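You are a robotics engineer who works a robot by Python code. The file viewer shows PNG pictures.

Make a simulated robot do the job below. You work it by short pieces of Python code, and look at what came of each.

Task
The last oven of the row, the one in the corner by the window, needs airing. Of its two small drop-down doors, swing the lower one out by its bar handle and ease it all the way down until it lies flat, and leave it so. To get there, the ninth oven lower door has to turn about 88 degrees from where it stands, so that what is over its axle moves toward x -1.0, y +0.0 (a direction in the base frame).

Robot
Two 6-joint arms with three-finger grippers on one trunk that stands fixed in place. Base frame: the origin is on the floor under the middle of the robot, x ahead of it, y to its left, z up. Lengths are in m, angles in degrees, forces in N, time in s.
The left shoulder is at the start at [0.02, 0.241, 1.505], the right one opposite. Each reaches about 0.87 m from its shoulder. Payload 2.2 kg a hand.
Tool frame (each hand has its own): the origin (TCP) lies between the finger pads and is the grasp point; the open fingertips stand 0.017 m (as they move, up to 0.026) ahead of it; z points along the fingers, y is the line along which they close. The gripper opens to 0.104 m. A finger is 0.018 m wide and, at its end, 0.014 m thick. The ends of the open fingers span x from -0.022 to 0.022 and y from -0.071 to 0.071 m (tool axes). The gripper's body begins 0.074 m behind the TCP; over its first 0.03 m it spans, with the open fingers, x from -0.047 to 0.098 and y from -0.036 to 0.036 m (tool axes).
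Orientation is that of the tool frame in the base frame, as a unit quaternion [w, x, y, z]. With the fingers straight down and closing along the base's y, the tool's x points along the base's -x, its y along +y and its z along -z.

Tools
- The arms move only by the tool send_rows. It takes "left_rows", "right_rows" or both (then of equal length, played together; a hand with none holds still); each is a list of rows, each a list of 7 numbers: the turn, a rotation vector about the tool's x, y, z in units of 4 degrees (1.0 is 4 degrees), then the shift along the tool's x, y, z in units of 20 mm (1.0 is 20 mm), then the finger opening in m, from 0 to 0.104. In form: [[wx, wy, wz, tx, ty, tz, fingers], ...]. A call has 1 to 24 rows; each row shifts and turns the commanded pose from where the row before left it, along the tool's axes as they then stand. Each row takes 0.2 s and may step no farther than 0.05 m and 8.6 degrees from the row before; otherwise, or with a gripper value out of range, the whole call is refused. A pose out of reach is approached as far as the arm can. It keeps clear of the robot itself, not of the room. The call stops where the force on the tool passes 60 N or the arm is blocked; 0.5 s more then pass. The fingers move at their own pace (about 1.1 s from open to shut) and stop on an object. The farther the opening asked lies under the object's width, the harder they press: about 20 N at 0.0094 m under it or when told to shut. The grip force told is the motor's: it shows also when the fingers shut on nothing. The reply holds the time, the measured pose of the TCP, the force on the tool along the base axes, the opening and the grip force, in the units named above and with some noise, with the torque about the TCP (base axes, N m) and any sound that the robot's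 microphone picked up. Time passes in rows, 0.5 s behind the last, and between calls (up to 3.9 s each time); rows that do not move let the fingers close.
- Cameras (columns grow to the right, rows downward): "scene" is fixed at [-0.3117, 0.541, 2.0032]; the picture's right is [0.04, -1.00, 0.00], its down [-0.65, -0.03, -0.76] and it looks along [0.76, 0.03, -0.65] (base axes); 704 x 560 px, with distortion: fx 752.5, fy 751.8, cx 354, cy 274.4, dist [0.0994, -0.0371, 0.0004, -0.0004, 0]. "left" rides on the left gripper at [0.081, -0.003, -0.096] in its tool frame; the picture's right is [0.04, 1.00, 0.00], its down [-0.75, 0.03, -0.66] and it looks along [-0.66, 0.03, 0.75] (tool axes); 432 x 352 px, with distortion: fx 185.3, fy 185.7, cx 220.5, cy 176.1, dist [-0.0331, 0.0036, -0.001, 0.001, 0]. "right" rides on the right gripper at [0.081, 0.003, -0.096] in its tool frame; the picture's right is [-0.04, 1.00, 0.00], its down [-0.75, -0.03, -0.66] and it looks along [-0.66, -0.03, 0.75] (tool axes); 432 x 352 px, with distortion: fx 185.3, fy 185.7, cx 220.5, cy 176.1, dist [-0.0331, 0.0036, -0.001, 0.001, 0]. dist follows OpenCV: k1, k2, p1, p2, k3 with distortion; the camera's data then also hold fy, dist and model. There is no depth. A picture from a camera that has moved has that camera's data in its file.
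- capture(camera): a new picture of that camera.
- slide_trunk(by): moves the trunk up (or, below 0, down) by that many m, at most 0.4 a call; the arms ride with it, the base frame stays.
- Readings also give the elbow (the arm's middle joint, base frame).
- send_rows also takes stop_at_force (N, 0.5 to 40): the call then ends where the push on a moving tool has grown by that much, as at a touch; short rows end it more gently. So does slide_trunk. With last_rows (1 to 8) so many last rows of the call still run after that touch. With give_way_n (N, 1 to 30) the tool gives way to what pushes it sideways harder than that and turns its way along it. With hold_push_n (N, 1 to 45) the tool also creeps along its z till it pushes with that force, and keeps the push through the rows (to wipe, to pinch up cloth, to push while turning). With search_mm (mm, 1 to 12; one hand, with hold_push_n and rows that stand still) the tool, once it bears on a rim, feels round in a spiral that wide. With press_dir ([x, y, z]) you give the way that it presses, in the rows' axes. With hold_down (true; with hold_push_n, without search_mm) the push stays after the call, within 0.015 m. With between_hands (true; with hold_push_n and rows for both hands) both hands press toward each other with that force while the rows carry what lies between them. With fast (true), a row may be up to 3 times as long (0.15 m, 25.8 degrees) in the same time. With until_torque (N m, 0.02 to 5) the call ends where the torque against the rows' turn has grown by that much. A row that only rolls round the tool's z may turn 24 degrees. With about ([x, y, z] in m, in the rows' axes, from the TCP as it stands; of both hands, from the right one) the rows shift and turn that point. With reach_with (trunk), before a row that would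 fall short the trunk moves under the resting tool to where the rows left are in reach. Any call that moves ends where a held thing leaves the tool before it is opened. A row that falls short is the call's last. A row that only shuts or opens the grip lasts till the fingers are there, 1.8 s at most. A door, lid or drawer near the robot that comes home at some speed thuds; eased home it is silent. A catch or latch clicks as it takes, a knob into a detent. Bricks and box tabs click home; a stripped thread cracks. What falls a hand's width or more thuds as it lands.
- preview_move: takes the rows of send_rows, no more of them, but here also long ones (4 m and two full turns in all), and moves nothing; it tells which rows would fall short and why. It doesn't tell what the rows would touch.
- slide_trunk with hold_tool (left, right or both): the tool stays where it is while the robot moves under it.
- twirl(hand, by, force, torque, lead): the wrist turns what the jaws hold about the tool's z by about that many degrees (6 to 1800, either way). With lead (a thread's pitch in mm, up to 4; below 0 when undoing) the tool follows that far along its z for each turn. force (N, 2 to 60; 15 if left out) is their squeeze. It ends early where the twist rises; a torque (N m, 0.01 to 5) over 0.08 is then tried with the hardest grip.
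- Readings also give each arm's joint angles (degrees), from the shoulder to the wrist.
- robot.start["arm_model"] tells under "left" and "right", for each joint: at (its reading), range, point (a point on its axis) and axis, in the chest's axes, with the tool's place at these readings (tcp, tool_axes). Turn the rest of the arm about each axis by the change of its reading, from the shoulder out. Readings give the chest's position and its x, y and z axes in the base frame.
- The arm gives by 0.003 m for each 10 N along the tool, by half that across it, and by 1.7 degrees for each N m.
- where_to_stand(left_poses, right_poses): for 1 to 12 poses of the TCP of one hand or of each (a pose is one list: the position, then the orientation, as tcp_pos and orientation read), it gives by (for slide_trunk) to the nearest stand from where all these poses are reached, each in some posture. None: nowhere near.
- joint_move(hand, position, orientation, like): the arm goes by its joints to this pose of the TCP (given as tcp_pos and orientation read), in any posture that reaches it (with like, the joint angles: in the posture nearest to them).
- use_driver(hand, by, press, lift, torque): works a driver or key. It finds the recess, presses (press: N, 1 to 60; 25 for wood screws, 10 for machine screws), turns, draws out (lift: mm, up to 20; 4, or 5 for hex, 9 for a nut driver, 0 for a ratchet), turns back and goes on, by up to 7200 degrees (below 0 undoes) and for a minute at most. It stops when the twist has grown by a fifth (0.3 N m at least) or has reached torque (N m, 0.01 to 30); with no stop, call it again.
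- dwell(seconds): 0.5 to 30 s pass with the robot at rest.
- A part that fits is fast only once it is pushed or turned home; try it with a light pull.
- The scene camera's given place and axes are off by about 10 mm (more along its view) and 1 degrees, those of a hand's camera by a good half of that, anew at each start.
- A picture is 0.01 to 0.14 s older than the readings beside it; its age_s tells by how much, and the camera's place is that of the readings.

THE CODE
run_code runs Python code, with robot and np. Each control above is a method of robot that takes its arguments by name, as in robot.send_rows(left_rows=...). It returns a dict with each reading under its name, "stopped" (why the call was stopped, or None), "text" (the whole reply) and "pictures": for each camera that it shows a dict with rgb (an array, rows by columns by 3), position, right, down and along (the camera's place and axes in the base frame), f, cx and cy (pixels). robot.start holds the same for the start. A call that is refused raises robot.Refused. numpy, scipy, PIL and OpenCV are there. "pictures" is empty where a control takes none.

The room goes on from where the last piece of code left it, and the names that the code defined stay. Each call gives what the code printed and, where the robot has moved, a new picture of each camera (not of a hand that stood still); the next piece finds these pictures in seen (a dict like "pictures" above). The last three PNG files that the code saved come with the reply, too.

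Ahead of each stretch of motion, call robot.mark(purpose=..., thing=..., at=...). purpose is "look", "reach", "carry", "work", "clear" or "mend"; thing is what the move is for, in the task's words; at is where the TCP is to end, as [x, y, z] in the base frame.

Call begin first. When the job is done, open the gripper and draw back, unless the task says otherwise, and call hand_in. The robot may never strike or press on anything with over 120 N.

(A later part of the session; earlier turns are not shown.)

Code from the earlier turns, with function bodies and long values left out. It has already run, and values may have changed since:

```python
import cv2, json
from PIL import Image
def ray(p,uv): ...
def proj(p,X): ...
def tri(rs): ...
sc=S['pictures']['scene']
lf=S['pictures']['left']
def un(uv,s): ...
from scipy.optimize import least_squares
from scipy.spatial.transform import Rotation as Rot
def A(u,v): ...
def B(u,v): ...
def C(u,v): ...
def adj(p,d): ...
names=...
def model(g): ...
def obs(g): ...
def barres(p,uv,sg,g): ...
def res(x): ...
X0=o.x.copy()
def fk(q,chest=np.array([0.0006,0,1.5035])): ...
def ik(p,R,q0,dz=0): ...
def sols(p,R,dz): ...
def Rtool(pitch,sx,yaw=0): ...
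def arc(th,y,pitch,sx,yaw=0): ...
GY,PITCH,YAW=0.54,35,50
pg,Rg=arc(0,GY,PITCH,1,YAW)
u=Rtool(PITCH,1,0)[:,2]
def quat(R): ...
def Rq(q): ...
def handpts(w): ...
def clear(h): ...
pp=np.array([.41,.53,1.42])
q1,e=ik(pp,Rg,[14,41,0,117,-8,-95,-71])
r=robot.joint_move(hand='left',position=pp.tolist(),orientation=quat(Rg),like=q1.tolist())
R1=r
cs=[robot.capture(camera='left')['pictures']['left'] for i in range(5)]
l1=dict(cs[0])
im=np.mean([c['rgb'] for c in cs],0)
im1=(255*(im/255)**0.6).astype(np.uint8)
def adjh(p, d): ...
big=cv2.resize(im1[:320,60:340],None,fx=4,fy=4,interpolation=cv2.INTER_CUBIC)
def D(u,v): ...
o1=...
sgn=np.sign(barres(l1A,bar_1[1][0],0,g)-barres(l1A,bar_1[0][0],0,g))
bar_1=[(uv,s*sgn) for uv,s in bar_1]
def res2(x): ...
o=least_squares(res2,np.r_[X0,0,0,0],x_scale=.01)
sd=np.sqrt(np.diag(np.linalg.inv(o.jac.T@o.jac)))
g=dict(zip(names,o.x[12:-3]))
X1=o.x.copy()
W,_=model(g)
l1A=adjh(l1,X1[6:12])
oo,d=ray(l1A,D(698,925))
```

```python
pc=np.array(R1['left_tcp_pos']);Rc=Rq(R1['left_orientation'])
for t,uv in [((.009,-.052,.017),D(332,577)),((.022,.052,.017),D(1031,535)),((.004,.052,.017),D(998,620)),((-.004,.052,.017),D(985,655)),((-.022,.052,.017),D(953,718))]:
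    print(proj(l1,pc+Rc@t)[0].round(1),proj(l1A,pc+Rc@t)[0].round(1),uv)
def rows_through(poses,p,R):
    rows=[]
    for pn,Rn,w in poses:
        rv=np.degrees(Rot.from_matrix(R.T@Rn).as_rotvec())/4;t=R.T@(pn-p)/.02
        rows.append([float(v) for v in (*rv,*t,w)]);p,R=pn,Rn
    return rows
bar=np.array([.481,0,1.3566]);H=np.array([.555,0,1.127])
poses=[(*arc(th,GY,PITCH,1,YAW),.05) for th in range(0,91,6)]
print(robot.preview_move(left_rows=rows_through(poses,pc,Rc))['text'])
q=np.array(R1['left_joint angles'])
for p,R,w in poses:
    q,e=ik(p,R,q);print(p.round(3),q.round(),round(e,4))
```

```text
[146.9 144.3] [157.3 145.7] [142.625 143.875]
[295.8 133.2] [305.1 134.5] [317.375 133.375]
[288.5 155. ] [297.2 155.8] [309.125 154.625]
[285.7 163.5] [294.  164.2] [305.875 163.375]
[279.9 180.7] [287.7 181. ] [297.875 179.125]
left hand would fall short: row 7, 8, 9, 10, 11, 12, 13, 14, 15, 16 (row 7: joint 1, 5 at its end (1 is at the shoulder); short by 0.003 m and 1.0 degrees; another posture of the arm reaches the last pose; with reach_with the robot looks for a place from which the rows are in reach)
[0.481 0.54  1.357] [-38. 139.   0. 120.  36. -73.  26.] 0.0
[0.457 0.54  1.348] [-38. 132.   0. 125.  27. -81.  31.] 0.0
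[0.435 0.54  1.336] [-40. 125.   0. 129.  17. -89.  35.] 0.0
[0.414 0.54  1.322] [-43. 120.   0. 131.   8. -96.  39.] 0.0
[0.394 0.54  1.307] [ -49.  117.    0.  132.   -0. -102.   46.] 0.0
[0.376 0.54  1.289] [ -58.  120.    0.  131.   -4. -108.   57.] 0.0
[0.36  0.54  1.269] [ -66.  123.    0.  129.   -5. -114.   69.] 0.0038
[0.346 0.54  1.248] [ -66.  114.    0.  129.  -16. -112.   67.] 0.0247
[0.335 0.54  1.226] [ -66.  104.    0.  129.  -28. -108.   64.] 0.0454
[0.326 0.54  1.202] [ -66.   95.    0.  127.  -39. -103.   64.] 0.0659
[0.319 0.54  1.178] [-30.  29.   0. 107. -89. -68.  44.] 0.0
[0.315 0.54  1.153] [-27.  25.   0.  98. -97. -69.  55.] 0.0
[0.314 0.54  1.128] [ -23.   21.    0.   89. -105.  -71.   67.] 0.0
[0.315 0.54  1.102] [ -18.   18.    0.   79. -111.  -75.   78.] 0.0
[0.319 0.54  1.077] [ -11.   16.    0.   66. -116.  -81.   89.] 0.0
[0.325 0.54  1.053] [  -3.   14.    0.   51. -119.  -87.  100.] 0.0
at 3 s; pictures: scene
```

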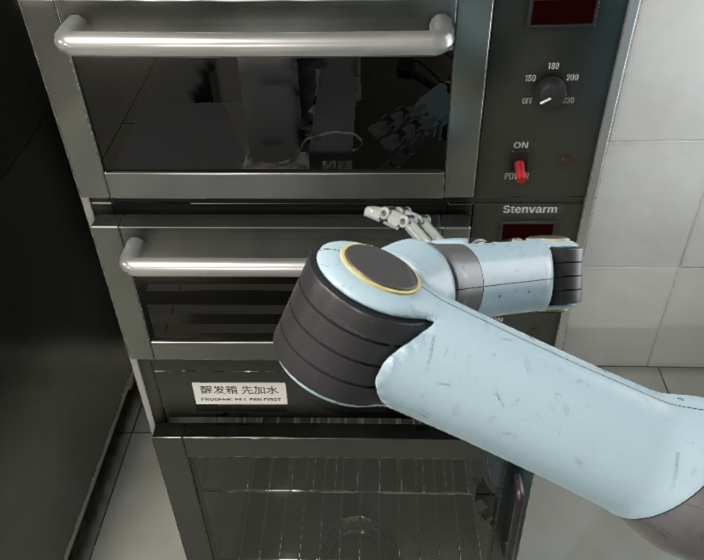

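```python
def clear(h):
    dy=np.clip(.472-h[:,1],0,None)
    d1=np.sqrt((h[:,0]-.481)**2+(h[:,2]-1.3566)**2+dy**2)-.013
    dx=np.clip(.481-h[:,0],0,None)
    d2=np.sqrt(dx**2+(h[:,1]-.472)**2+(h[:,2]-1.3566)**2)-.013
    return d1.min(),d2.min(),(.535-h[:,0]).min()
qn=np.array(R1['left_joint angles']);pg,Rg=arc(0,GY,PITCH,1,YAW)
for a,b in [(.08,0),(.09,0),(.10,0),(.08,.01),(.08,.02),(.09,.02),(.07,.015)]:
    pp=pg-a*Rg[:,2]-b*u
    q1,e=ik(pp,Rg,[14,41,0,117,-8,-95,-71]);qu,eu=ik(pp,Rg,qn)
    for qq in (q1,q1*[1,1,1,1,1,-1,1]+[0,0,0,0,180,0,180]):
        cl=[];zs=[];off=[]
        for s in np.linspace(0,1,41):
            p,R,P=fk(qn+(qq-qn)*s);cl.append(clear(handpts(.11)@R.T+p));zs.append(p[2]);d=(pp-pc)/np.linalg.norm(pp-pc);off.append(np.linalg.norm(p-pc-d*np.clip((p-pc)@d,0,np.linalg.norm(pp-pc))))
        print(a,b,pp.round(3),qq.round(1),'up err',round(eu,4),np.min(cl,0).round(3),'sink',round(pp[2]-min(zs),3),round(max(off),3))
```

```text
0.08 0 [0.439 0.479 1.386] [  17.    30.4    0.   133.2  -24.9 -106.1  -77.4] up err 0.0039 [0.04  0.044 0.029] sink 0.0 0.018
0.08 0 [0.439 0.479 1.386] [ 17.   30.4   0.  133.2 155.1 106.1 102.6] up err 0.0039 [-0.005 -0.005  0.023] sink 0.058 0.286
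0.09 0 [0.434 0.471 1.39 ] [  17.5   28.3    0.   134.7  -26.9 -107.   -79.8] up err 0.007 [0.042 0.046 0.034] sink 0.0 0.015
0.09 0 [0.434 0.471 1.39 ] [ 17.5  28.3   0.  134.7 153.1 107.  100.2] up err 0.007 [-0.004 -0.003  0.025] sink 0.061 0.284
0.1 0 [0.428 0.463 1.393] [  18.    26.     0.   136.   -29.1 -107.8  -82.3] up err 0.0102 [0.043 0.049 0.04 ] sink 0.0 0.013
0.1 0 [0.428 0.463 1.393] [ 18.   26.    0.  136.  150.9 107.8  97.7] up err 0.0102 [-0.004 -0.004  0.027] sink 0.064 0.282
0.08 0.01 [0.431 0.479 1.392] [  16.9   32.2    0.   134.9  -23.5 -108.   -76.9] up err 0.0011 [0.044 0.049 0.037] sink 0.0 0.014
0.08 0.01 [0.431 0.479 1.392] [ 16.9  32.2   0.  134.9 156.5 108.  103.1] up err 0.0011 [-0.004 -0.002  0.027] sink 0.063 0.288
0.08 0.02 [0.422 0.479 1.398] [  16.8   34.1    0.   136.6  -21.9 -110.   -76.1] up err 0.0 [0.049 0.055 0.045] sink 0.0 0.009
0.08 0.02 [0.422 0.479 1.398] [ 16.8  34.1   0.  136.6 158.1 110.  103.9] up err 0.0 [-0.004 -0.002  0.031] sink 0.068 0.29
0.09 0.02 [0.417 0.471 1.401] [  17.4   31.8    0.   138.   -24.2 -111.1  -78.9] up err 0.0015 [0.05  0.058 0.051] sink 0.0 0.007
0.09 0.02 [0.417 0.471 1.401] [ 17.4  31.8   0.  138.  155.8 111.1 101.1] up err 0.0015 [-0.004 -0.003  0.032] sink 0.072 0.288
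0.07 0.015 [0.432 0.486 1.391] [  16.3   35.2    0.   134.3  -20.7 -107.9  -74.1] up err 0.0 [0.045 0.05  0.036] sink 0.0 0.014
0.07 0.015 [0.432 0.486 1.391] [ 16.3  35.2   0.  134.3 159.3 107.9 105.9] up err 0.0 [-0.004 -0.003  0.027] sink 0.062 0.291
at 3 s; pictures: none, as the robot has not moved
```

```python
pp=pg-.09*Rg[:,2]
q1,e=ik(pp,Rg,[14,41,0,117,-8,-95,-71])
robot.mark(purpose="reach",thing="bar handle of the ninth oven's lower door",at=pg.tolist())
try:
    r=robot.joint_move(hand='left',position=pp.tolist(),orientation=quat(Rg),like=q1.tolist())
    print(r['text'])
    pc=np.array(r['left_tcp_pos']);Rc=Rq(r['left_orientation'])
    print(robot.preview_move(left_rows=rows_through(poses,pc,Rc))['text'])
except robot.Refused as e: print('refused',e)
```

```text
refused it found no way there; nothing moved
at 3 s; pictures: scene
```

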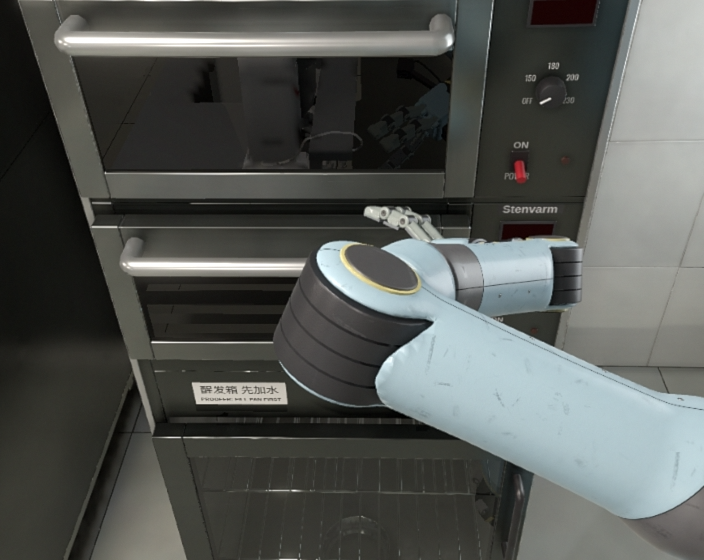

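```python
for a,b,pi_,ya in [(.09,0,35,50),(.12,0,35,50),(.12,.02,35,50),(.12,.02,20,50)]:
    pp=pg-a*Rg[:,2]-b*u;RR=Rtool(pi_,1,ya)
    print(a,b,pi_,ik(pp,RR,[14,41,0,117,-8,-95,-71])[0].round(),robot.preview_move(left_rows=rows_through([(pp,RR,.104)],pc,Rc))['text'])
    print(robot.where_to_stand(left_poses=[pp.tolist()+quat(RR)])['text'])
print(robot.where_to_stand(left_poses=[p.tolist()+quat(R) for p,R,w in poses[::2]+poses[-1:]])['text'])
```

```text
0.09 0 35 [  17.   28.    0.  135.  -27. -107.  -80.] left hand would fall short: row 1 (row 1: joint 2 at its end (1 is at the shoulder); short by 0.01 m and 0.0 degrees; another posture of the arm reaches the last pose; with reach_with the robot looks for a place from which the rows are in reach)
by: 0.0
0.12 0 35 [  19.   21.    0.  139.  -34. -109.  -88.] left hand would fall short: row 1 (row 1: joint 2 at its end (1 is at the shoulder); short by 0.024 m and 0.0 degrees; another posture of the arm reaches the last pose; with reach_with the robot looks for a place from which the rows are in reach)
by: 0.0
0.12 0.02 35 [  20.   23.    0.  142.  -33. -113.  -89.] left hand would fall short: row 1 (row 1: joint 2 at its end (1 is at the shoulder); short by 0.018 m and 0.0 degrees; another posture of the arm reaches the last pose; with reach_with the robot looks for a place from which the rows are in reach)
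by: 0.0
0.12 0.02 20 [  11.   25.    0.  144.  -34. -101.  -72.] left hand would fall short: row 1 (row 1: joint 2, 3 at its end (1 is at the shoulder); short by 0.013 m and 2.0 degrees; the last pose is in reach with the trunk moved by -0.55 m; with reach_with the robot looks for a place from which the rows are in reach)
by: -0.6
by: 0.0
at 3 s; pictures: scene
```

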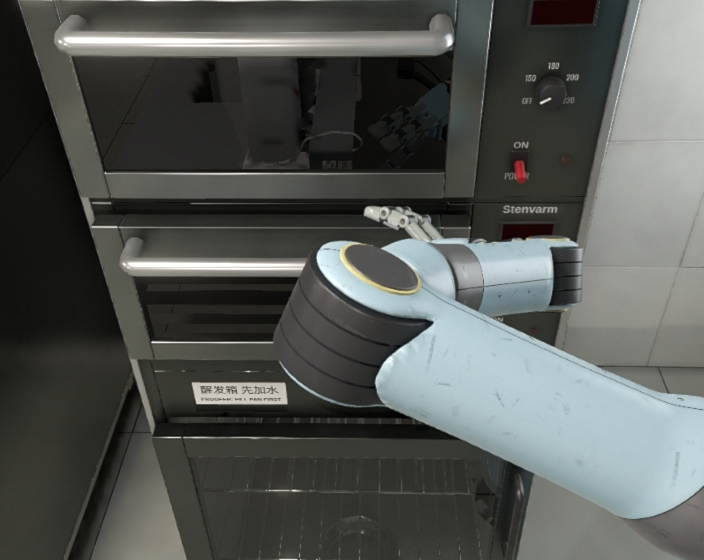

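```python
done=False
for a,b,pi_,ya in [(.10,0,28,50),(.11,0,35,50),(.11,.015,30,50),(.12,.02,35,50)]:
    RR=Rtool(pi_,1,ya);pp=pg-a*RR[:,2]-b*Rtool(pi_,1,0)[:,2]
    q1,e=ik(pp,RR,[14,41,0,117,-8,-95,-71]);qu,eu=ik(pp,RR,qn)
    cl=np.min([clear(handpts(.11)@R.T+p) for p,R,P in (fk(qn+(q1-qn)*s) for s in np.linspace(0,1,31))],0)
    print(pp.round(3),q1.round(),round(eu,4),cl.round(3))
    if eu<.006 or cl.min()<.03: continue
    try:
        r=robot.joint_move(hand='left',position=pp.tolist(),orientation=quat(RR),like=q1.tolist())
        print(r['text']);done=True;break
    except robot.Refused as e: print('refused',e)
if done:
    pc=np.array(r['left_tcp_pos']);Rc=Rq(r['left_orientation'])
    print(robot.preview_move(left_rows=rows_through(poses,pc,Rc))['text'])
```

```text
[0.424 0.463 1.387] [  13.   28.    0.  138.  -30. -102.  -73.] 0.0072 [0.04  0.047 0.046]
refused it found no way there; nothing moved
[0.423 0.456 1.397] [  19.   24.    0.  137.  -32. -108.  -85.] 0.0135 [0.043 0.05  0.045]
refused it found no way there; nothing moved
[0.407 0.456 1.399] [  14.   27.    0.  142.  -30. -107.  -78.] 0.0071 [0.047 0.055 0.053]
refused it found no way there; nothing moved
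[0.401 0.448 1.412] [  20.   23.    0.  142.  -33. -113.  -89.] 0.0121 [0.051 0.063 0.054]
refused it found no way there; nothing moved
at 3 s; pictures: scene
```

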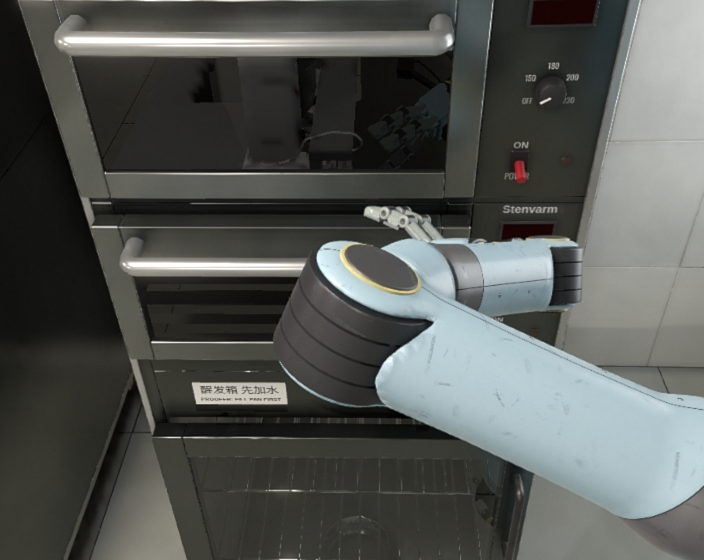

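```python
print(fk(qn)[0].round(4),pc)
from scipy.interpolate import CubicSpline
from scipy.spatial.transform import Slerp
for z in (1.42,1.41,1.40):
    for y in (.545,.55,.555,.56):
        q,e=ik(np.array([.411,y,z]),Rg,qn);print(y,z,q.round(1),round(e,4))
tail=[(*arc(th,GY,PITCH,1,YAW),.05) for th in range(10,91,10)]
for ym in (.552,.555,.558,.562,.568):
    wp=np.array([pc,[.4105,ym-.012,1.417],[.411,ym-.003,1.412],[.412,ym,1.406],[.415,ym,1.402],[.425,ym-.003,1.396],[.448,.548,1.38],pg])
    ps=[(p,Rg,.05) for p in wp[1:]]
    print(ym,robot.preview_move(left_rows=rows_through(ps+tail,pc,Rc))['text'])
```

```text
[0.4104 0.5296 1.42  ] [0.4104 0.5304 1.4196]
0.545 1.42 [ -6.1  99.5   0.  134.3  25.8 -95.1 -14.2] 0.0
0.55 1.42 [ -1.2  89.9   0.  133.8  21.2 -98.5 -24. ] 0.0007
0.555 1.42 [ -1.2  89.9   0.  133.1  21.1 -98.3 -24.3] 0.0028
0.56 1.42 [ -1.2  89.9   0.  132.3  21.1 -98.  -24.5] 0.0049
0.545 1.41 [ -8.5 100.2   0.  134.3  24.8 -94.5 -12.1] 0.0
0.55 1.41 [ -3.2  89.9   0.  133.7  19.9 -97.9 -22.6] 0.0005
0.555 1.41 [ -3.2  89.9   0.  133.   19.9 -97.6 -22.9] 0.0026
0.56 1.41 [ -3.2  89.9   0.  132.3  19.9 -97.4 -23.1] 0.0047
0.545 1.4 [-11.1 101.4   0.  134.1  24.  -93.8  -9.5] 0.0
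0.55 1.4 [ -5.3  89.9   0.  133.7  18.7 -97.2 -21.2] 0.0001
0.555 1.4 [ -5.3  89.9   0.  132.9  18.7 -97.  -21.5] 0.0022
0.56 1.4 [ -5.3  89.9   0.  132.2  18.7 -96.7 -21.7] 0.0043
0.552 every row is in reach
0.555 left hand would fall short: row 2, 3 (row 2: the arm can't take that pose from this posture; short by 0.005 m and 0.0 degrees; another posture of the arm reaches the last pose; with reach_with the robot looks for a place from which the rows are in reach)
0.558 left hand would fall short: row 2, 3, 4 (row 2: the arm can't take that pose from this posture; short by 0.008 m and 0.0 degrees; another posture of the arm reaches the last pose; with reach_with the robot looks for a place from which the rows are in reach)
0.562 left hand would fall short: row 2, 3, 4 (row 2: the arm can't take that pose from this posture; short by 0.012 m and 0.0 degrees; another posture of the arm reaches the last pose; with reach_with the robot looks for a place from which the rows are in reach)
0.568 left hand would fall short: row 1, 2, 3, 4 (row 1: the arm can't take that pose from this posture; short by 0.008 m and 0.0 degrees; another posture of the arm reaches the last pose; with reach_with the robot looks for a place from which the rows are in reach)
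at 3 s; pictures: scene
```

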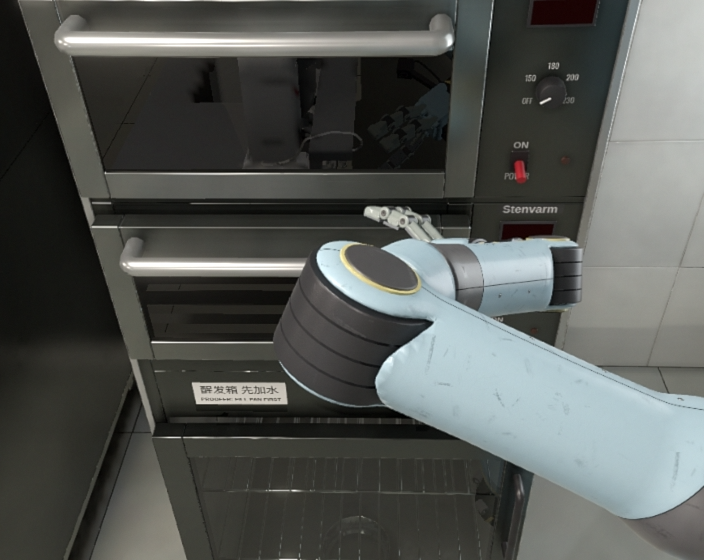

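```python
def approach(ym):
    return [(np.array(p),Rg,.05) for p in [[.4105,ym-.012,1.417],[.411,ym-.003,1.412],[.412,ym,1.406],[.415,ym,1.402],[.425,ym-.003,1.396],pg-.048*u+[0,.004,0]]]
for ym in (.551,.552,.553):
    print(ym,robot.preview_move(left_rows=rows_through(approach(ym)+[(pg,Rg,.05)]+tail,pc,Rc))['text'])
robot.mark(purpose="reach",thing="bar handle of the ninth oven's lower door",at=pg.tolist())
ps=approach(.5525)
r=robot.send_rows(left_rows=rows_through(ps,np.array([.41,.53,1.42]),Rg))
print(r['text'],ps[-1][0])
pcmd,Rcmd=ps[-1][:2]
```

```text
0.551 every row is in reach
0.552 every row is in reach
0.553 every row is in reach
t: 4.8
left_tcp_pos: [0.4398, 0.5427, 1.3844]
left_orientation: [0.03, 0.429, 0.708, 0.559]
left_ft_force: [-1.0, -0.2, 0.2]
left_wrist_torque: [-0.01, 0.01, -0.03]
left_width: 0.0501
left_finger_force: 0.0
left_joint angles: [-25.6, 125.1, 0.0, 128.8, 32.3, -82.1, 13.4]
left_elbow: [0.1352, 0.5248, 1.6694]
right_tcp_pos: [0.5148, -0.2404, 1.1159]
right_orientation: [0.001, -0.001, 1.0, -0.001]
right_ft_force: [1.0, 0.2, 1.2]
right_wrist_torque: [-0.01, -0.03, 0.0]
right_width: 0.1037
right_finger_force: 0.1
right_joint angles: [29.5, 0.0, 0.0, 85.8, 0.0, -115.3, 0.0]
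right_elbow: [0.2152, -0.2399, 1.2163]
left joints allow a turn about the tool's z of: [180.0, -160.0]
trunk travel left (down, up): [-0.697, 0.045]
chest position: [-0.0009, 0.002, 1.504]
chest axes: [[1.0, 0.0, 0.0], [0.0, 1.0, -0.0009], [0.0, 0.0009, 1.0]] [0.4416807  0.544      1.38413167]
at 5 s; pictures: scene, left
```

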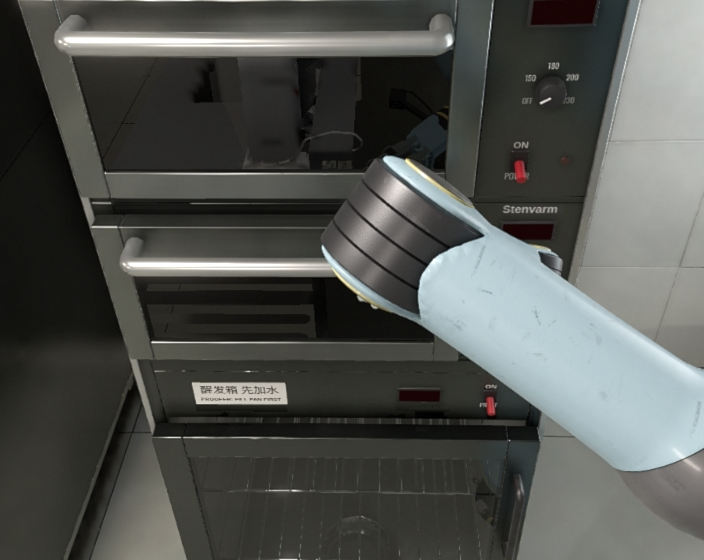

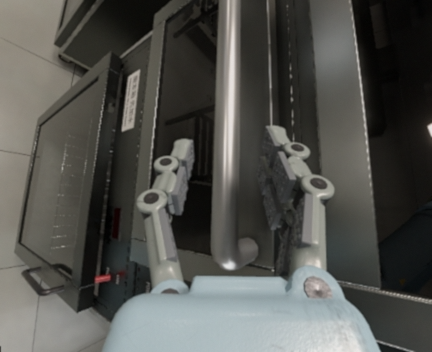

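```python
R2=r
r=robot.capture(camera='left');print(r['text'])
cs=[robot.capture(camera='left')['pictures']['left'] for i in range(5)]
l2=dict(cs[0])
for k in ['position','right','down','along']: l2[k]=np.mean([c[k] for c in cs],0)
im=np.mean([c['rgb'] for c in cs],0);im1=(255*(im/255)**0.6).astype(np.uint8)
l2A=adjh(l2,X1[6:12])
big=cv2.resize(im1[:320,60:340],None,fx=4,fy=4,interpolation=cv2.INTER_CUBIC)
for i,(X,_,_) in enumerate(obs(g)):
    uv=(proj(l2A,X)[0]-[60,0]+.5)*4-.5
    cv2.circle(big,tuple(int(v) for v in uv),3,(255,0,0),-1)
for y in np.arange(.48,.9,.02):
    uv=(proj(l2A,W(g['hx'],y,g['hz']))[0]-[60,0]+.5)*4-.5;cv2.circle(big,tuple(int(v) for v in uv),3,(0,160,0),-1)
Image.fromarray(big).save('b.png')
qn=np.array(R2['left_joint angles']);pc=np.array(R2['left_tcp_pos']);Rc=Rq(R2['left_orientation'])
for b in (.048,.04,.03):
    pp=pg-b*u
    q1,e=ik(pp,Rg,[14,41,0,117,-8,-95,-71]);print(b,q1.round(1))
    for s in np.linspace(0,1,9):
        p,R,P=fk(qn+(q1-qn)*s);print('  ',p.round(3),np.round(clear(handpts(.05)@R.T+p),3),np.degrees(Rot.from_matrix(Rg.T@R).as_rotvec()).round())
```

```text
taken
0.048 [  10.8   54.     0.   128.7   -4.5 -102.   -56.5]
   [0.44  0.542 1.385] [0.017 0.056 0.045] [ 0.  0. -0.]
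   [0.437 0.555 1.392] [0.018 0.063 0.048] [-1.  0.  0.]
   [0.433 0.565 1.396] [0.02  0.067 0.052] [-2.  0.  0.]
   [0.431 0.572 1.398] [0.023 0.071 0.055] [-3.  1.  0.]
   [0.429 0.574 1.397] [0.024 0.072 0.056] [-3.  1. -0.]
   [0.429 0.573 1.395] [0.024 0.071 0.056] [-3.  1. -0.]
   [0.431 0.567 1.391] [0.023 0.066 0.054] [-2.  1. -0.]
   [0.435 0.556 1.387] [0.02  0.062 0.05 ] [-1.  1. -0.]
   [0.442 0.54  1.384] [0.016 0.054 0.043] [0. 0. 0.]
0.04 [  11.7   51.3    0.   127.4   -6.7 -101.   -58.7]
   [0.44  0.542 1.385] [0.017 0.056 0.045] [ 0.  0. -0.]
   [0.438 0.556 1.392] [0.017 0.063 0.048] [-1.  0. -0.]
   [0.435 0.567 1.396] [0.019 0.066 0.051] [-2.  0. -0.]
   [0.433 0.574 1.397] [0.021 0.069 0.053] [-3.  1. -0.]
   [0.432 0.577 1.396] [0.022 0.07  0.054] [-3.  1. -0.]
   [0.432 0.576 1.392] [0.021 0.068 0.053] [-3.  1. -0.]
   [0.435 0.569 1.388] [0.019 0.062 0.05 ] [-2.  1. -0.]
   [0.441 0.557 1.383] [0.016 0.056 0.045] [-1.  1. -0.]
   [0.448 0.54  1.38 ] [0.013 0.051 0.037] [0. 0. 0.]
0.03 [ 12.7  48.2   0.  125.7  -9.1 -99.6 -61. ]
   [0.44  0.542 1.385] [0.017 0.056 0.045] [ 0.  0. -0.]
   [0.439 0.557 1.392] [0.016 0.062 0.047] [-1. -0. -0.]
   [0.436 0.569 1.396] [0.017 0.065 0.049] [-2.  0. -0.]
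   [0.435 0.577 1.396] [0.018 0.068 0.051] [-3.  1. -0.]
   [0.435 0.581 1.394] [0.018 0.068 0.051] [-4.  1. -1.]
   [0.436 0.579 1.39 ] [0.017 0.065 0.049] [-3.  1. -1.]
   [0.44  0.572 1.384] [0.015 0.057 0.045] [-3.  1. -1.]
   [0.447 0.559 1.378] [0.012 0.049 0.038] [-2.  1. -0.]
   [0.456 0.54  1.374] [0.012 0.046 0.029] [0. 0. 0.]
at 5 s; pictures: b.png
```

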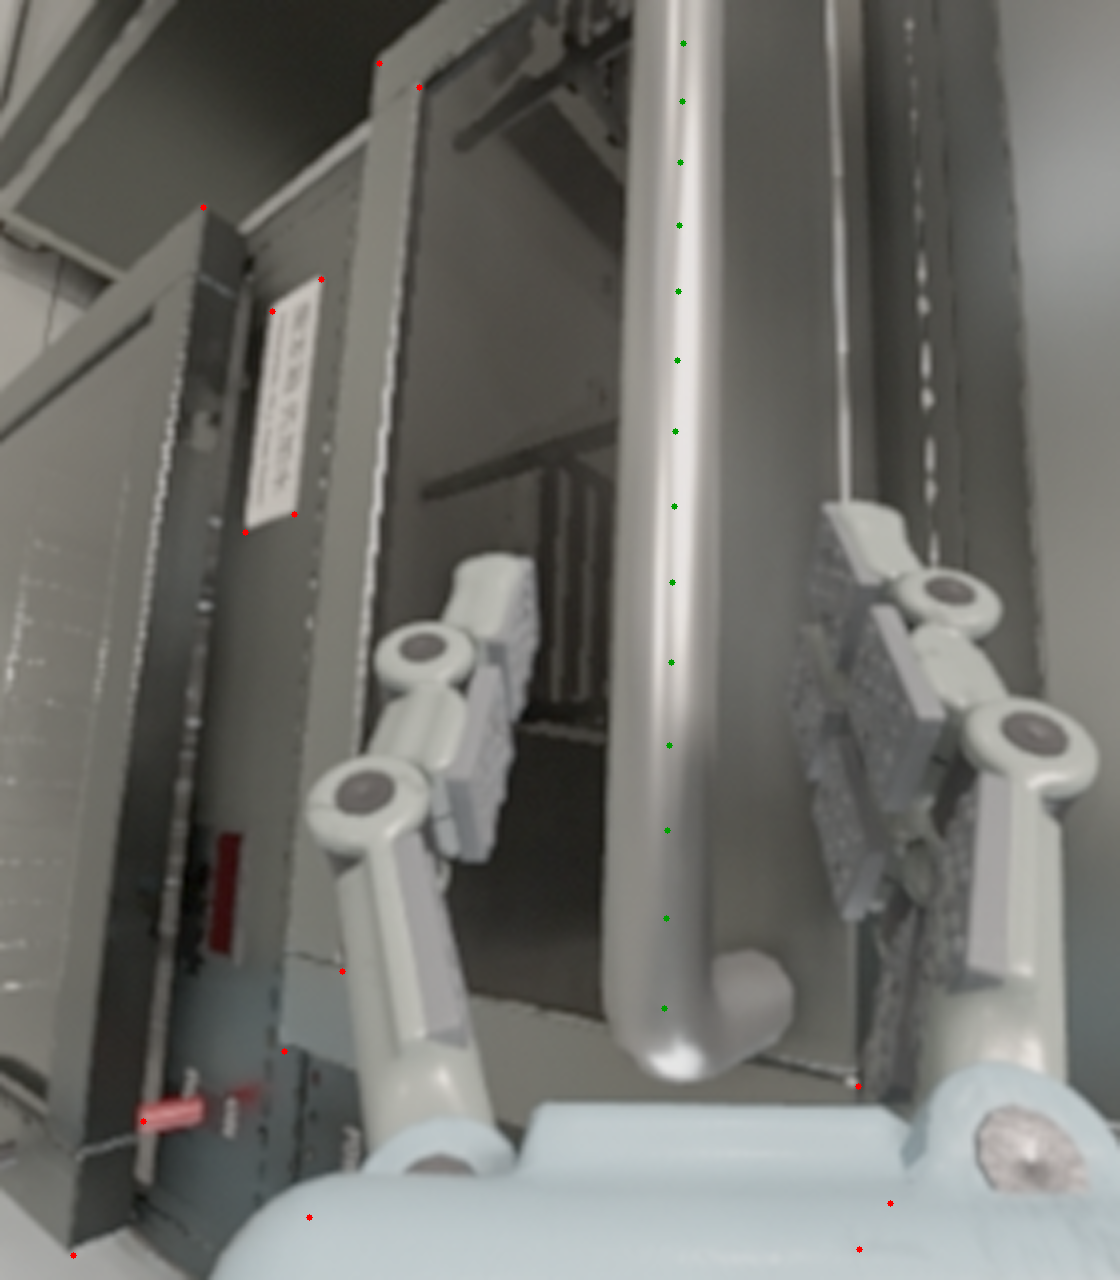

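```python
pp=pg-.046*u
q1,e=ik(pp,Rg,[14,41,0,117,-8,-95,-71])
robot.mark(purpose="reach",thing="bar handle of the ninth oven's lower door",at=pg.tolist())
try:
    r=robot.joint_move(hand='left',position=pp.tolist(),orientation=quat(Rg),like=[float(round(v,1)) for v in q1])
    print(r['text']);pcmd=pp
except robot.Refused as e: print('refused',e)
```

```text
t: 5.7
left_tcp_pos: [0.4429, 0.5418, 1.3822]
left_orientation: [0.029, 0.429, 0.708, 0.56]
left_ft_force: [0.2, 0.5, -0.5]
left_wrist_torque: [0.01, 0.02, -0.03]
left_width: 0.0501
left_finger_force: 0.1
left_joint angles: [-26.7, 126.9, 0.0, 128.3, 32.9, -81.2, 15.0]
left_elbow: [0.1393, 0.5176, 1.6749]
right_tcp_pos: [0.5151, -0.2398, 1.1164]
right_orientation: [0.0, -0.001, 1.0, 0.0]
right_ft_force: [0.3, -0.7, 0.1]
right_wrist_torque: [-0.02, 0.01, 0.0]
right_width: 0.1037
right_finger_force: 0.1
right_joint angles: [29.5, 0.0, 0.0, 85.8, 0.0, -115.3, 0.0]
right_elbow: [0.2152, -0.2399, 1.2163]
trunk travel left (down, up): [-0.697, 0.045]
chest position: [0.0008, -0.0009, 1.5054]
chest axes: [[1.0, 0.0, -0.0007], [0.0, 1.0, -0.0003], [0.0007, 0.0003, 1.0]]
at 6 s; pictures: scene, left
```

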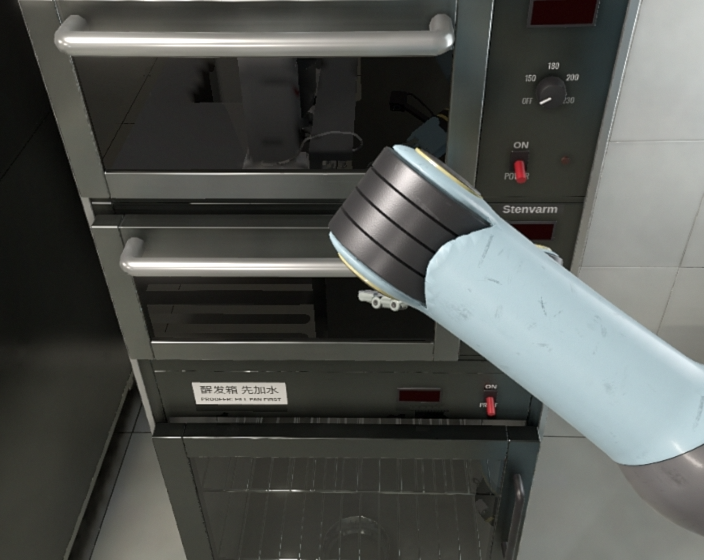

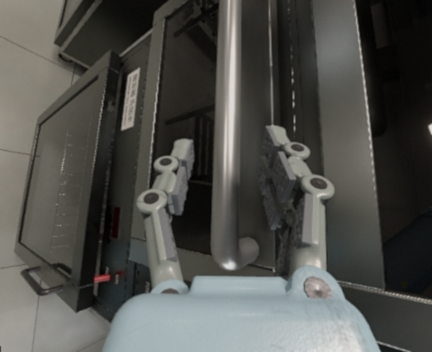

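```python
qn=np.array(r['left_joint angles'])
def Rz(a): return Rot.from_euler('z',a,degrees=True).as_matrix()
qf=qn.copy();qf[1]=90
ce=fk(qf)[2];print(ce[3],ce[5])
for p1,ya in [((.437,.575,1.388),45),((.437,.58,1.388),45),((.437,.57,1.388),44),((.432,.575,1.391),46),((.432,.57,1.391),45),((.432,.575,1.391),45)]:
    p1=np.array(p1);Ra=Rtool(35,1,ya)@Rz(5)
    q,e=ik(p1,Ra,qn);print(p1,ya,q.round(1),round(e,4),np.round(clear(handpts(.05)@Ra.T+p1),3))
    ps=[(p1,Ra,.05),(p1+[.003,-.002,-.004],Rtool(35,1,ya),.05),(pg-.04*u+[0,.015,0],Rtool(35,1,48),.05),(pg,Rg,.05)]
    print(robot.preview_move(left_rows=rows_through(ps+tail,pcmd,Rg))['text'])
```

```text
[0.04723714 0.58416675 1.49019558] [0.28626562 0.41167395 1.37015029]
[0.437 0.575 1.388] 45 [ -5.8  90.    0.  126.6  20.3 -87.1 -28.2] 0.0062 [0.017 0.067 0.047]
left hand would fall short: row 1, 2 (row 1: the arm can't take that pose from this posture; short by 0.008 m and 1.0 degrees; another posture of the arm reaches the last pose; with reach_with the robot looks for a place from which the rows are in reach)
[0.437 0.58  1.388] 45 [ -5.7  90.    0.  125.8  20.3 -86.7 -28.5] 0.008 [0.017 0.068 0.047]
left hand would fall short: row 1, 2 (row 1: the arm can't take that pose from this posture; short by 0.011 m and 2.0 degrees; another posture of the arm reaches the last pose; with reach_with the robot looks for a place from which the rows are in reach)
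[0.437 0.57  1.388] 44 [ -5.5  90.    0.  127.2  20.8 -86.9 -28.2] 0.0067 [0.017 0.068 0.047]
left hand would fall short: row 1, 2 (row 1: the arm can't take that pose from this posture; short by 0.008 m and 2.0 degrees; another posture of the arm reaches the last pose; with reach_with the robot looks for a place from which the rows are in reach)
[0.432 0.575 1.391] 46 [ -5.5  90.    0.  127.3  20.  -88.9 -28.1] 0.007 [0.021 0.071 0.052]
left hand would fall short: row 1, 2 (row 1: the arm can't take that pose from this posture; short by 0.01 m and 1.0 degrees; another posture of the arm reaches the last pose; with reach_with the robot looks for a place from which the rows are in reach)
[0.432 0.57  1.391] 45 [ -5.3  90.    0.  127.9  20.6 -88.7 -28.1] 0.0075 [0.021 0.071 0.052]
left hand would fall short: row 1, 2 (row 1: the arm can't take that pose from this posture; short by 0.009 m and 2.0 degrees; another posture of the arm reaches the last pose; with reach_with the robot looks for a place from which the rows are in reach)
[0.432 0.575 1.391] 45 [ -5.2  90.    0.  127.1  20.6 -88.4 -28.4] 0.0093 [0.021 0.072 0.052]
left hand would fall short: row 1, 2 (row 1: the arm can't take that pose from this posture; short by 0.012 m and 2.0 degrees; another posture of the arm reaches the last pose; with reach_with the robot looks for a place from which the rows are in reach)
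at 6 s; pictures: scene
```

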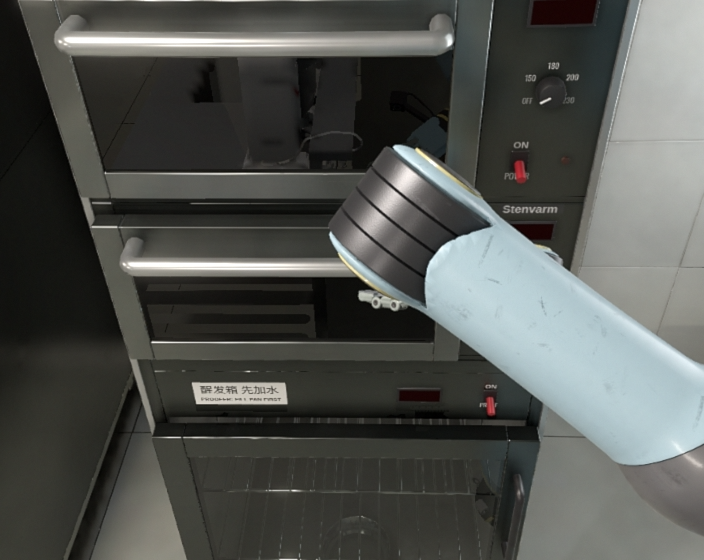

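```python
def line(pa,Ra,pb,Rb,n,w):
    sl=Slerp([0,1],Rot.from_matrix([Ra,Rb]))
    return [(pa+(pb-pa)*s,sl(s).as_matrix(),w) for s in (np.linspace(0,1,n+1)[1:] if np.isscalar(n) else n)]
Ra=Rtool(35,1,45)@Rz(5)
for y in np.arange(.56,.585,.001):
    p1=np.array([.439,y,1.386]);q,e=ik(p1,Ra,qn,.001)
    if e>.0028:break
print(p1,q.round(1),e)
robot.mark(purpose="mend",thing="elbow posture for the bar handle of the lower door",at=p1.tolist())
r=robot.send_rows(left_rows=rows_through(line(pcmd,Rg,p1,Ra,[.35,.62,.8,.92,1],.05),pcmd,Rg))
print(r['text'])
```

```text
[0.439 0.57  1.386] [ -6.3  90.    0.  127.1  19.9 -86.7 -27.6] 0.0030667731425416747
t: 7.3
left_tcp_pos: [0.4406, 0.5667, 1.3853]
left_orientation: [0.037, 0.481, 0.687, 0.543]
left_ft_force: [-1.4, 0.1, -0.5]
left_wrist_torque: [0.0, -0.01, 0.0]
left_width: 0.0501
left_finger_force: 0.2
left_joint angles: [-3.0, 84.4, 0.0, 127.5, 17.8, -89.0, -32.7]
left_elbow: [0.0474, 0.5808, 1.4699]
left hand out of reach, approached as far as the arm can: row 5 (row 5: the arm can't take that pose from this posture; short by 0.004 m and 1.0 degrees)
right_tcp_pos: [0.5149, -0.2397, 1.1166]
right_orientation: [0.001, -0.001, 1.0, 0.0]
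right_ft_force: [0.1, 0.6, 0.3]
right_wrist_torque: [-0.04, -0.02, 0.03]
right_width: 0.1037
right_finger_force: 0.0
right_joint angles: [29.5, 0.0, 0.0, 85.8, 0.0, -115.2, 0.0]
right_elbow: [0.2152, -0.2399, 1.2163]
left joints allow a turn about the tool's z of: [150.0, -210.0]
trunk travel left (down, up): [-0.697, 0.045]
chest position: [0.0006, -0.0006, 1.5056]
chest axes: [[1.0, -0.0001, -0.0006], [0.0001, 1.0, -0.0005], [0.0006, 0.0005, 1.0]]
at 7 s; pictures: scene, left
```

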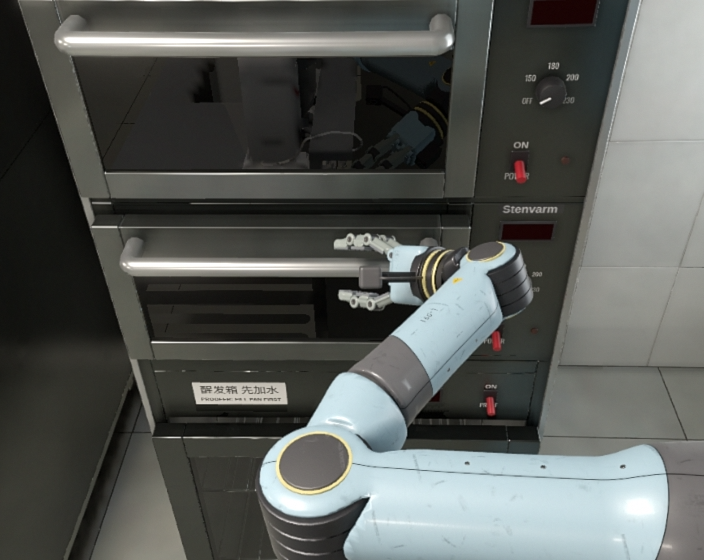

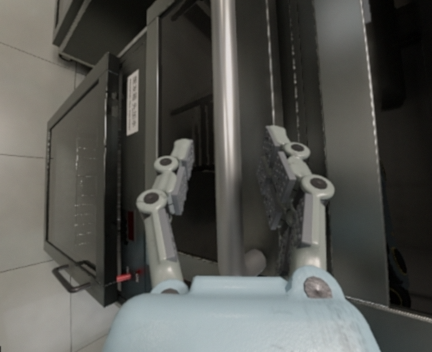

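```python
pc=np.array(r['left_tcp_pos']);Rc=Rq(r['left_orientation'])
pm=pg-.03*u+[0,.002,0]
ps=line(pc,Rc,pm,Rg,[.2,.55,1],.045)+line(pm,Rg,pg,Rg,[.5,.83,1],.045)
print(robot.preview_move(left_rows=rows_through(ps+tail,pc,Rc))['text'])
robot.mark(purpose="reach",thing="bar handle of the ninth oven's lower door",at=pg.tolist())
r=robot.send_rows(left_rows=rows_through(ps,pc,Rc))
print(r['text'],pg,quat(Rg))
```

```text
every row is in reach
t: 9.0
left_tcp_pos: [0.4811, 0.5383, 1.3547]
left_orientation: [0.03, 0.43, 0.707, 0.561]
left_ft_force: [-0.9, 0.0, -0.8]
left_wrist_torque: [0.0, 0.02, 0.01]
left_width: 0.0445
left_finger_force: 0.1
left_joint angles: [15.0, 40.4, 0.0, 120.8, -15.4, -95.1, -65.8]
left_elbow: [0.1163, 0.4634, 1.2614]
right_tcp_pos: [0.515, -0.2399, 1.1164]
right_orientation: [0.0, -0.001, 1.0, 0.0]
right_ft_force: [0.0, 0.3, -0.1]
right_wrist_torque: [-0.06, -0.01, -0.03]
right_width: 0.1037
right_finger_force: 0.0
right_joint angles: [29.5, 0.0, 0.0, 85.8, 0.0, -115.2, 0.0]
right_elbow: [0.2152, -0.2399, 1.2163]
left joints allow a turn about the tool's z of: [100.0, -230.0]
trunk travel left (down, up): [-0.697, 0.045]
chest position: [0.0007, -0.001, 1.5056]
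chest axes: [[1.0, 0.0, -0.0007], [0.0, 1.0, -0.0002], [0.0007, 0.0002, 1.0]] [0.481  0.54   1.3566] [0.03084356459723189, 0.4304593345768794, 0.7064337722128922, 0.560985526796931]
at 9 s; pictures: scene, left
```

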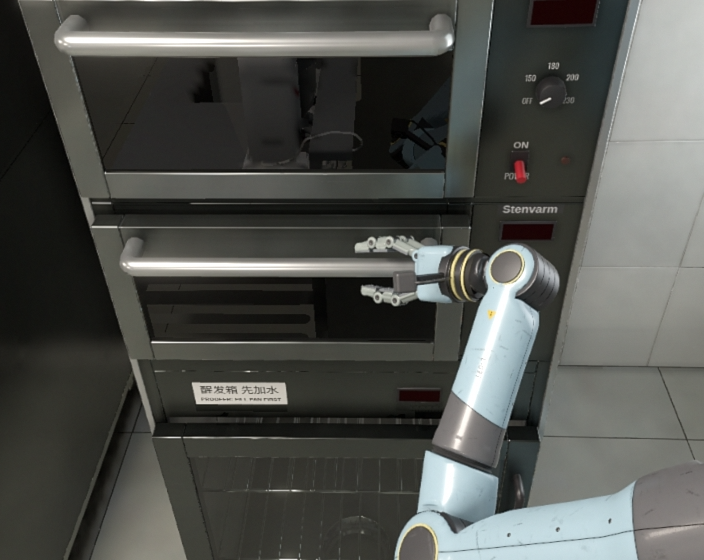

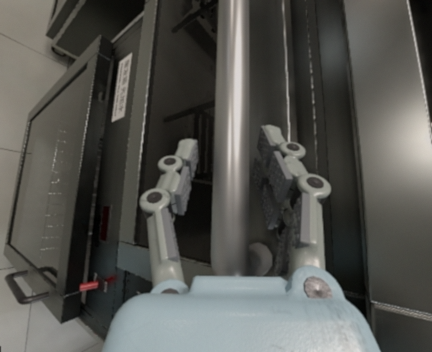

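```python
R3=r
robot.mark(purpose="reach",thing="bar handle of the ninth oven's lower door",at=pg.tolist())
r=robot.send_rows(left_rows=[[0,0,0,0,.07,0,0.],[0,0,0,0,0,0,0.],[0,0,0,0,0,0,0.]])
print(r['text'])
def shot(cam,box,s,name,n=4):
    cs=[robot.capture(camera=cam)['pictures'][cam] for i in range(n)]
    im=np.mean([c['rgb'] for c in cs],0);im1=(255*(im/255)**0.6).astype(np.uint8)
    Image.fromarray(cv2.resize(im1[box[1]:box[3],box[0]:box[2]],None,fx=s,fy=s,interpolation=cv2.INTER_CUBIC)).save(name)
    c=dict(cs[0]);c['rgb']=im;return c
lg=shot('left',(60,0,340,320),4,'a.png')
```

```text
t: 9.7
left_tcp_pos: [0.4819, 0.5386, 1.358]
left_orientation: [0.032, 0.43, 0.705, 0.563]
left_ft_force: [1.7, 0.7, 4.1]
left_mean force: [1.47, 0.59, 2.29]
left_wrist_torque: [-0.07, 0.02, 0.06]
left_width: 0.0269
left_finger_force: 20.4
left_joint angles: [15.3, 40.4, 0.0, 120.6, -15.5, -95.0, -66.0]
left_elbow: [0.1161, 0.4631, 1.2609]
right_tcp_pos: [0.5155, -0.2403, 1.1161]
right_orientation: [0.0, -0.001, 1.0, 0.0]
right_ft_force: [0.1, 0.2, -0.3]
right_mean force: [-0.04, -0.26, -0.26]
right_wrist_torque: [-0.01, 0.03, -0.02]
right_width: 0.1037
right_finger_force: 0.1
right_joint angles: [29.5, 0.0, 0.0, 85.8, 0.0, -115.2, 0.0]
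right_elbow: [0.2152, -0.2399, 1.2163]
left joints allow a turn about the tool's z of: [100.0, -230.0]
trunk travel left (down, up): [-0.697, 0.045]
chest position: [0.0013, -0.0013, 1.5056]
chest axes: [[1.0, -0.0001, -0.0011], [0.0001, 1.0, 0.0], [0.0011, 0.0, 1.0]]
at 10 s; pictures: scene, left, a.png
```

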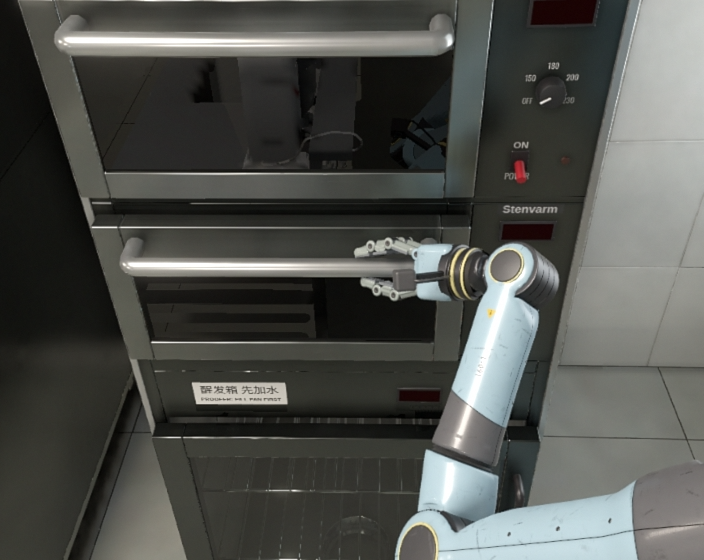

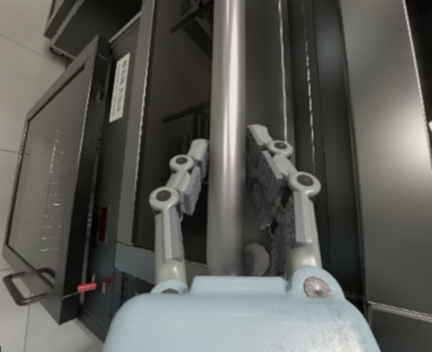

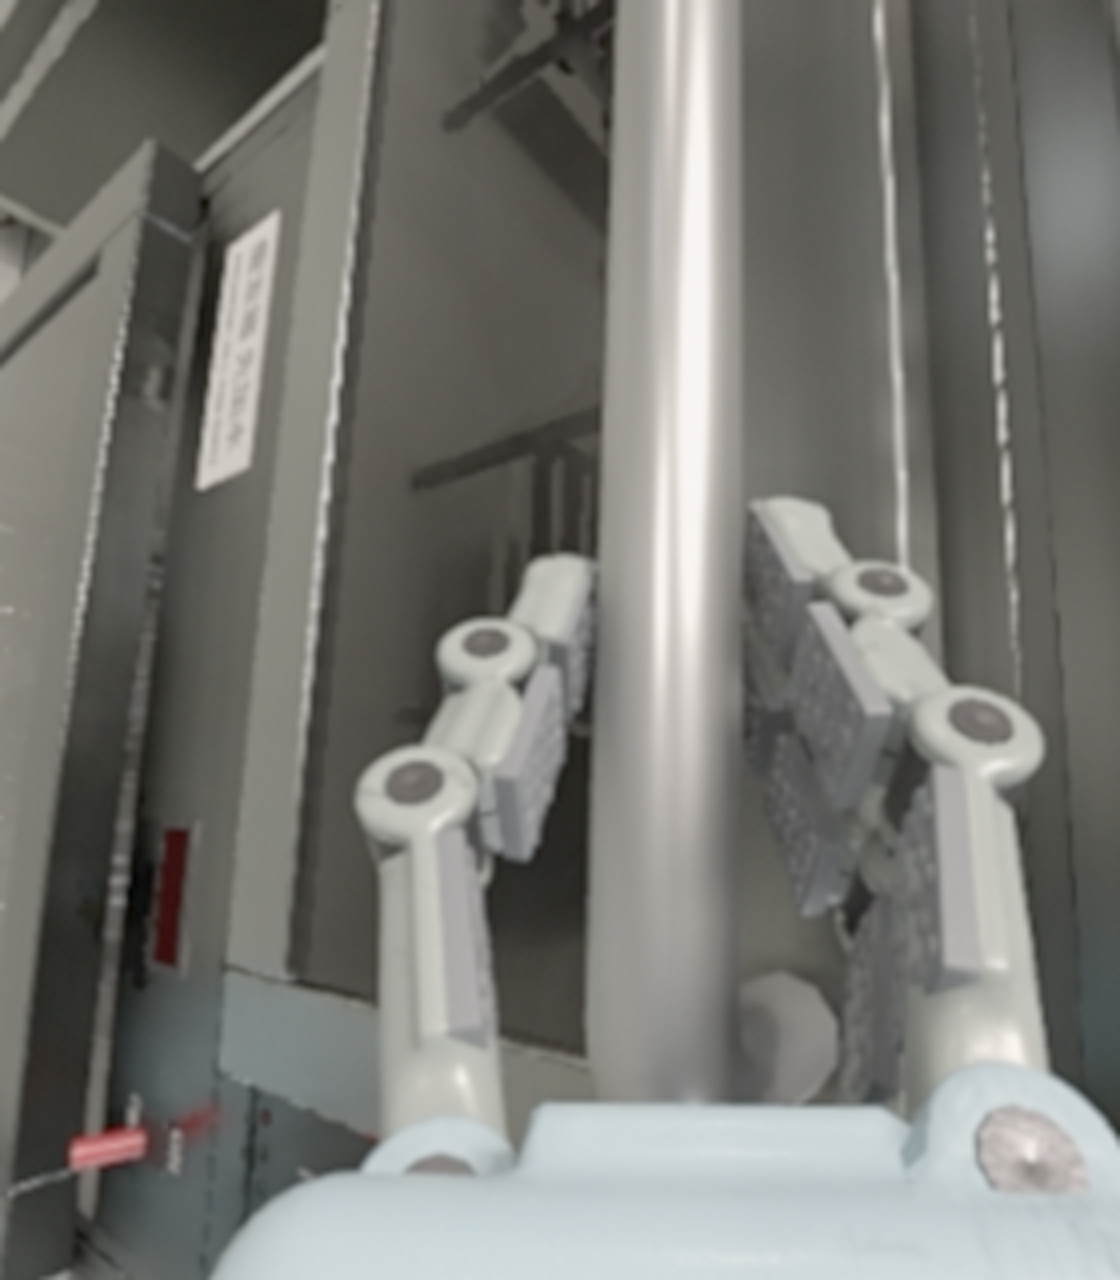

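```python
P0=np.array(r['left_tcp_pos']);RG0=Rq(r['left_orientation'])
H=np.array([.55,0,1.13])
def swing(p,R,angs,H,w=0.):
    out=[]
    for a in angs:
        Ry=Rot.from_euler('y',-a,degrees=True).as_matrix();h=np.array([H[0],p[1],H[2]])
        out.append((h+Ry@(p-h),Ry@R,w))
    return out
ps=swing(P0,RG0,np.cumsum([.7,1.3,2,2.5,2.5,3,3,3,3,3,2.5,1.5]),H)
robot.mark(purpose="work",thing="the ninth oven's lower door, by its bar handle",at=swing(P0,RG0,[88],H)[0][0].tolist())
r=robot.send_rows(left_rows=rows_through(ps,P0,RG0),give_way_n=5)
print(r['text']);log=[r]
def state(r):
    p=np.array(r['left_tcp_pos']);R=Rq(r['left_orientation'])
    a=lambda p:np.degrees(np.arctan2(H[0]-p[0],p[2]-H[2]))
    print('pos',p,'ang',a(p)-a(P0),'dr',np.hypot(*(p-H)[[0,2]])-np.hypot(*(P0-H)[[0,2]]),'rot',np.degrees(Rot.from_matrix(R@RG0.T).as_rotvec()).round(1))
    return p,R
pc,Rc=state(r);print(ps[-1][0])
```

```text
t: 12.5
left_tcp_pos: [0.3811, 0.538, 1.2988]
left_orientation: [0.203, 0.281, 0.674, 0.653]
left_ft_force: [-0.9, 1.0, 3.5]
left_wrist_torque: [0.21, -0.2, 0.0]
left_width: 0.0263
left_finger_force: 19.7
left_joint angles: [-25.7, 61.0, 0.0, 132.0, -34.4, -85.8, -3.8]
left_elbow: [-0.0244, 0.5421, 1.3408]
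right_tcp_pos: [0.5147, -0.2403, 1.1166]
right_orientation: [0.001, -0.001, 1.0, 0.0]
right_ft_force: [-0.3, 0.0, 0.2]
right_wrist_torque: [-0.03, -0.01, -0.01]
right_width: 0.1037
right_finger_force: 0.1
right_joint angles: [29.5, 0.0, 0.0, 85.8, 0.0, -115.2, 0.0]
right_elbow: [0.2152, -0.2399, 1.2163]
left joints allow a turn about the tool's z of: [160.0, -170.0]
trunk travel left (down, up): [-0.697, 0.045]
chest position: [0.0, -0.0002, 1.5044]
chest axes: [[1.0, 0.0001, -0.0003], [-0.0001, 1.0, 0.0], [0.0003, 0.0, 1.0]]
pos [0.3811 0.538  1.2988] ang 28.386911650066466 dr 0.0008370129404205728 rot [  0.3 -28.3  -0.2]
[0.38283175 0.5386     1.29934104]
at 13 s; pictures: scene, left
```

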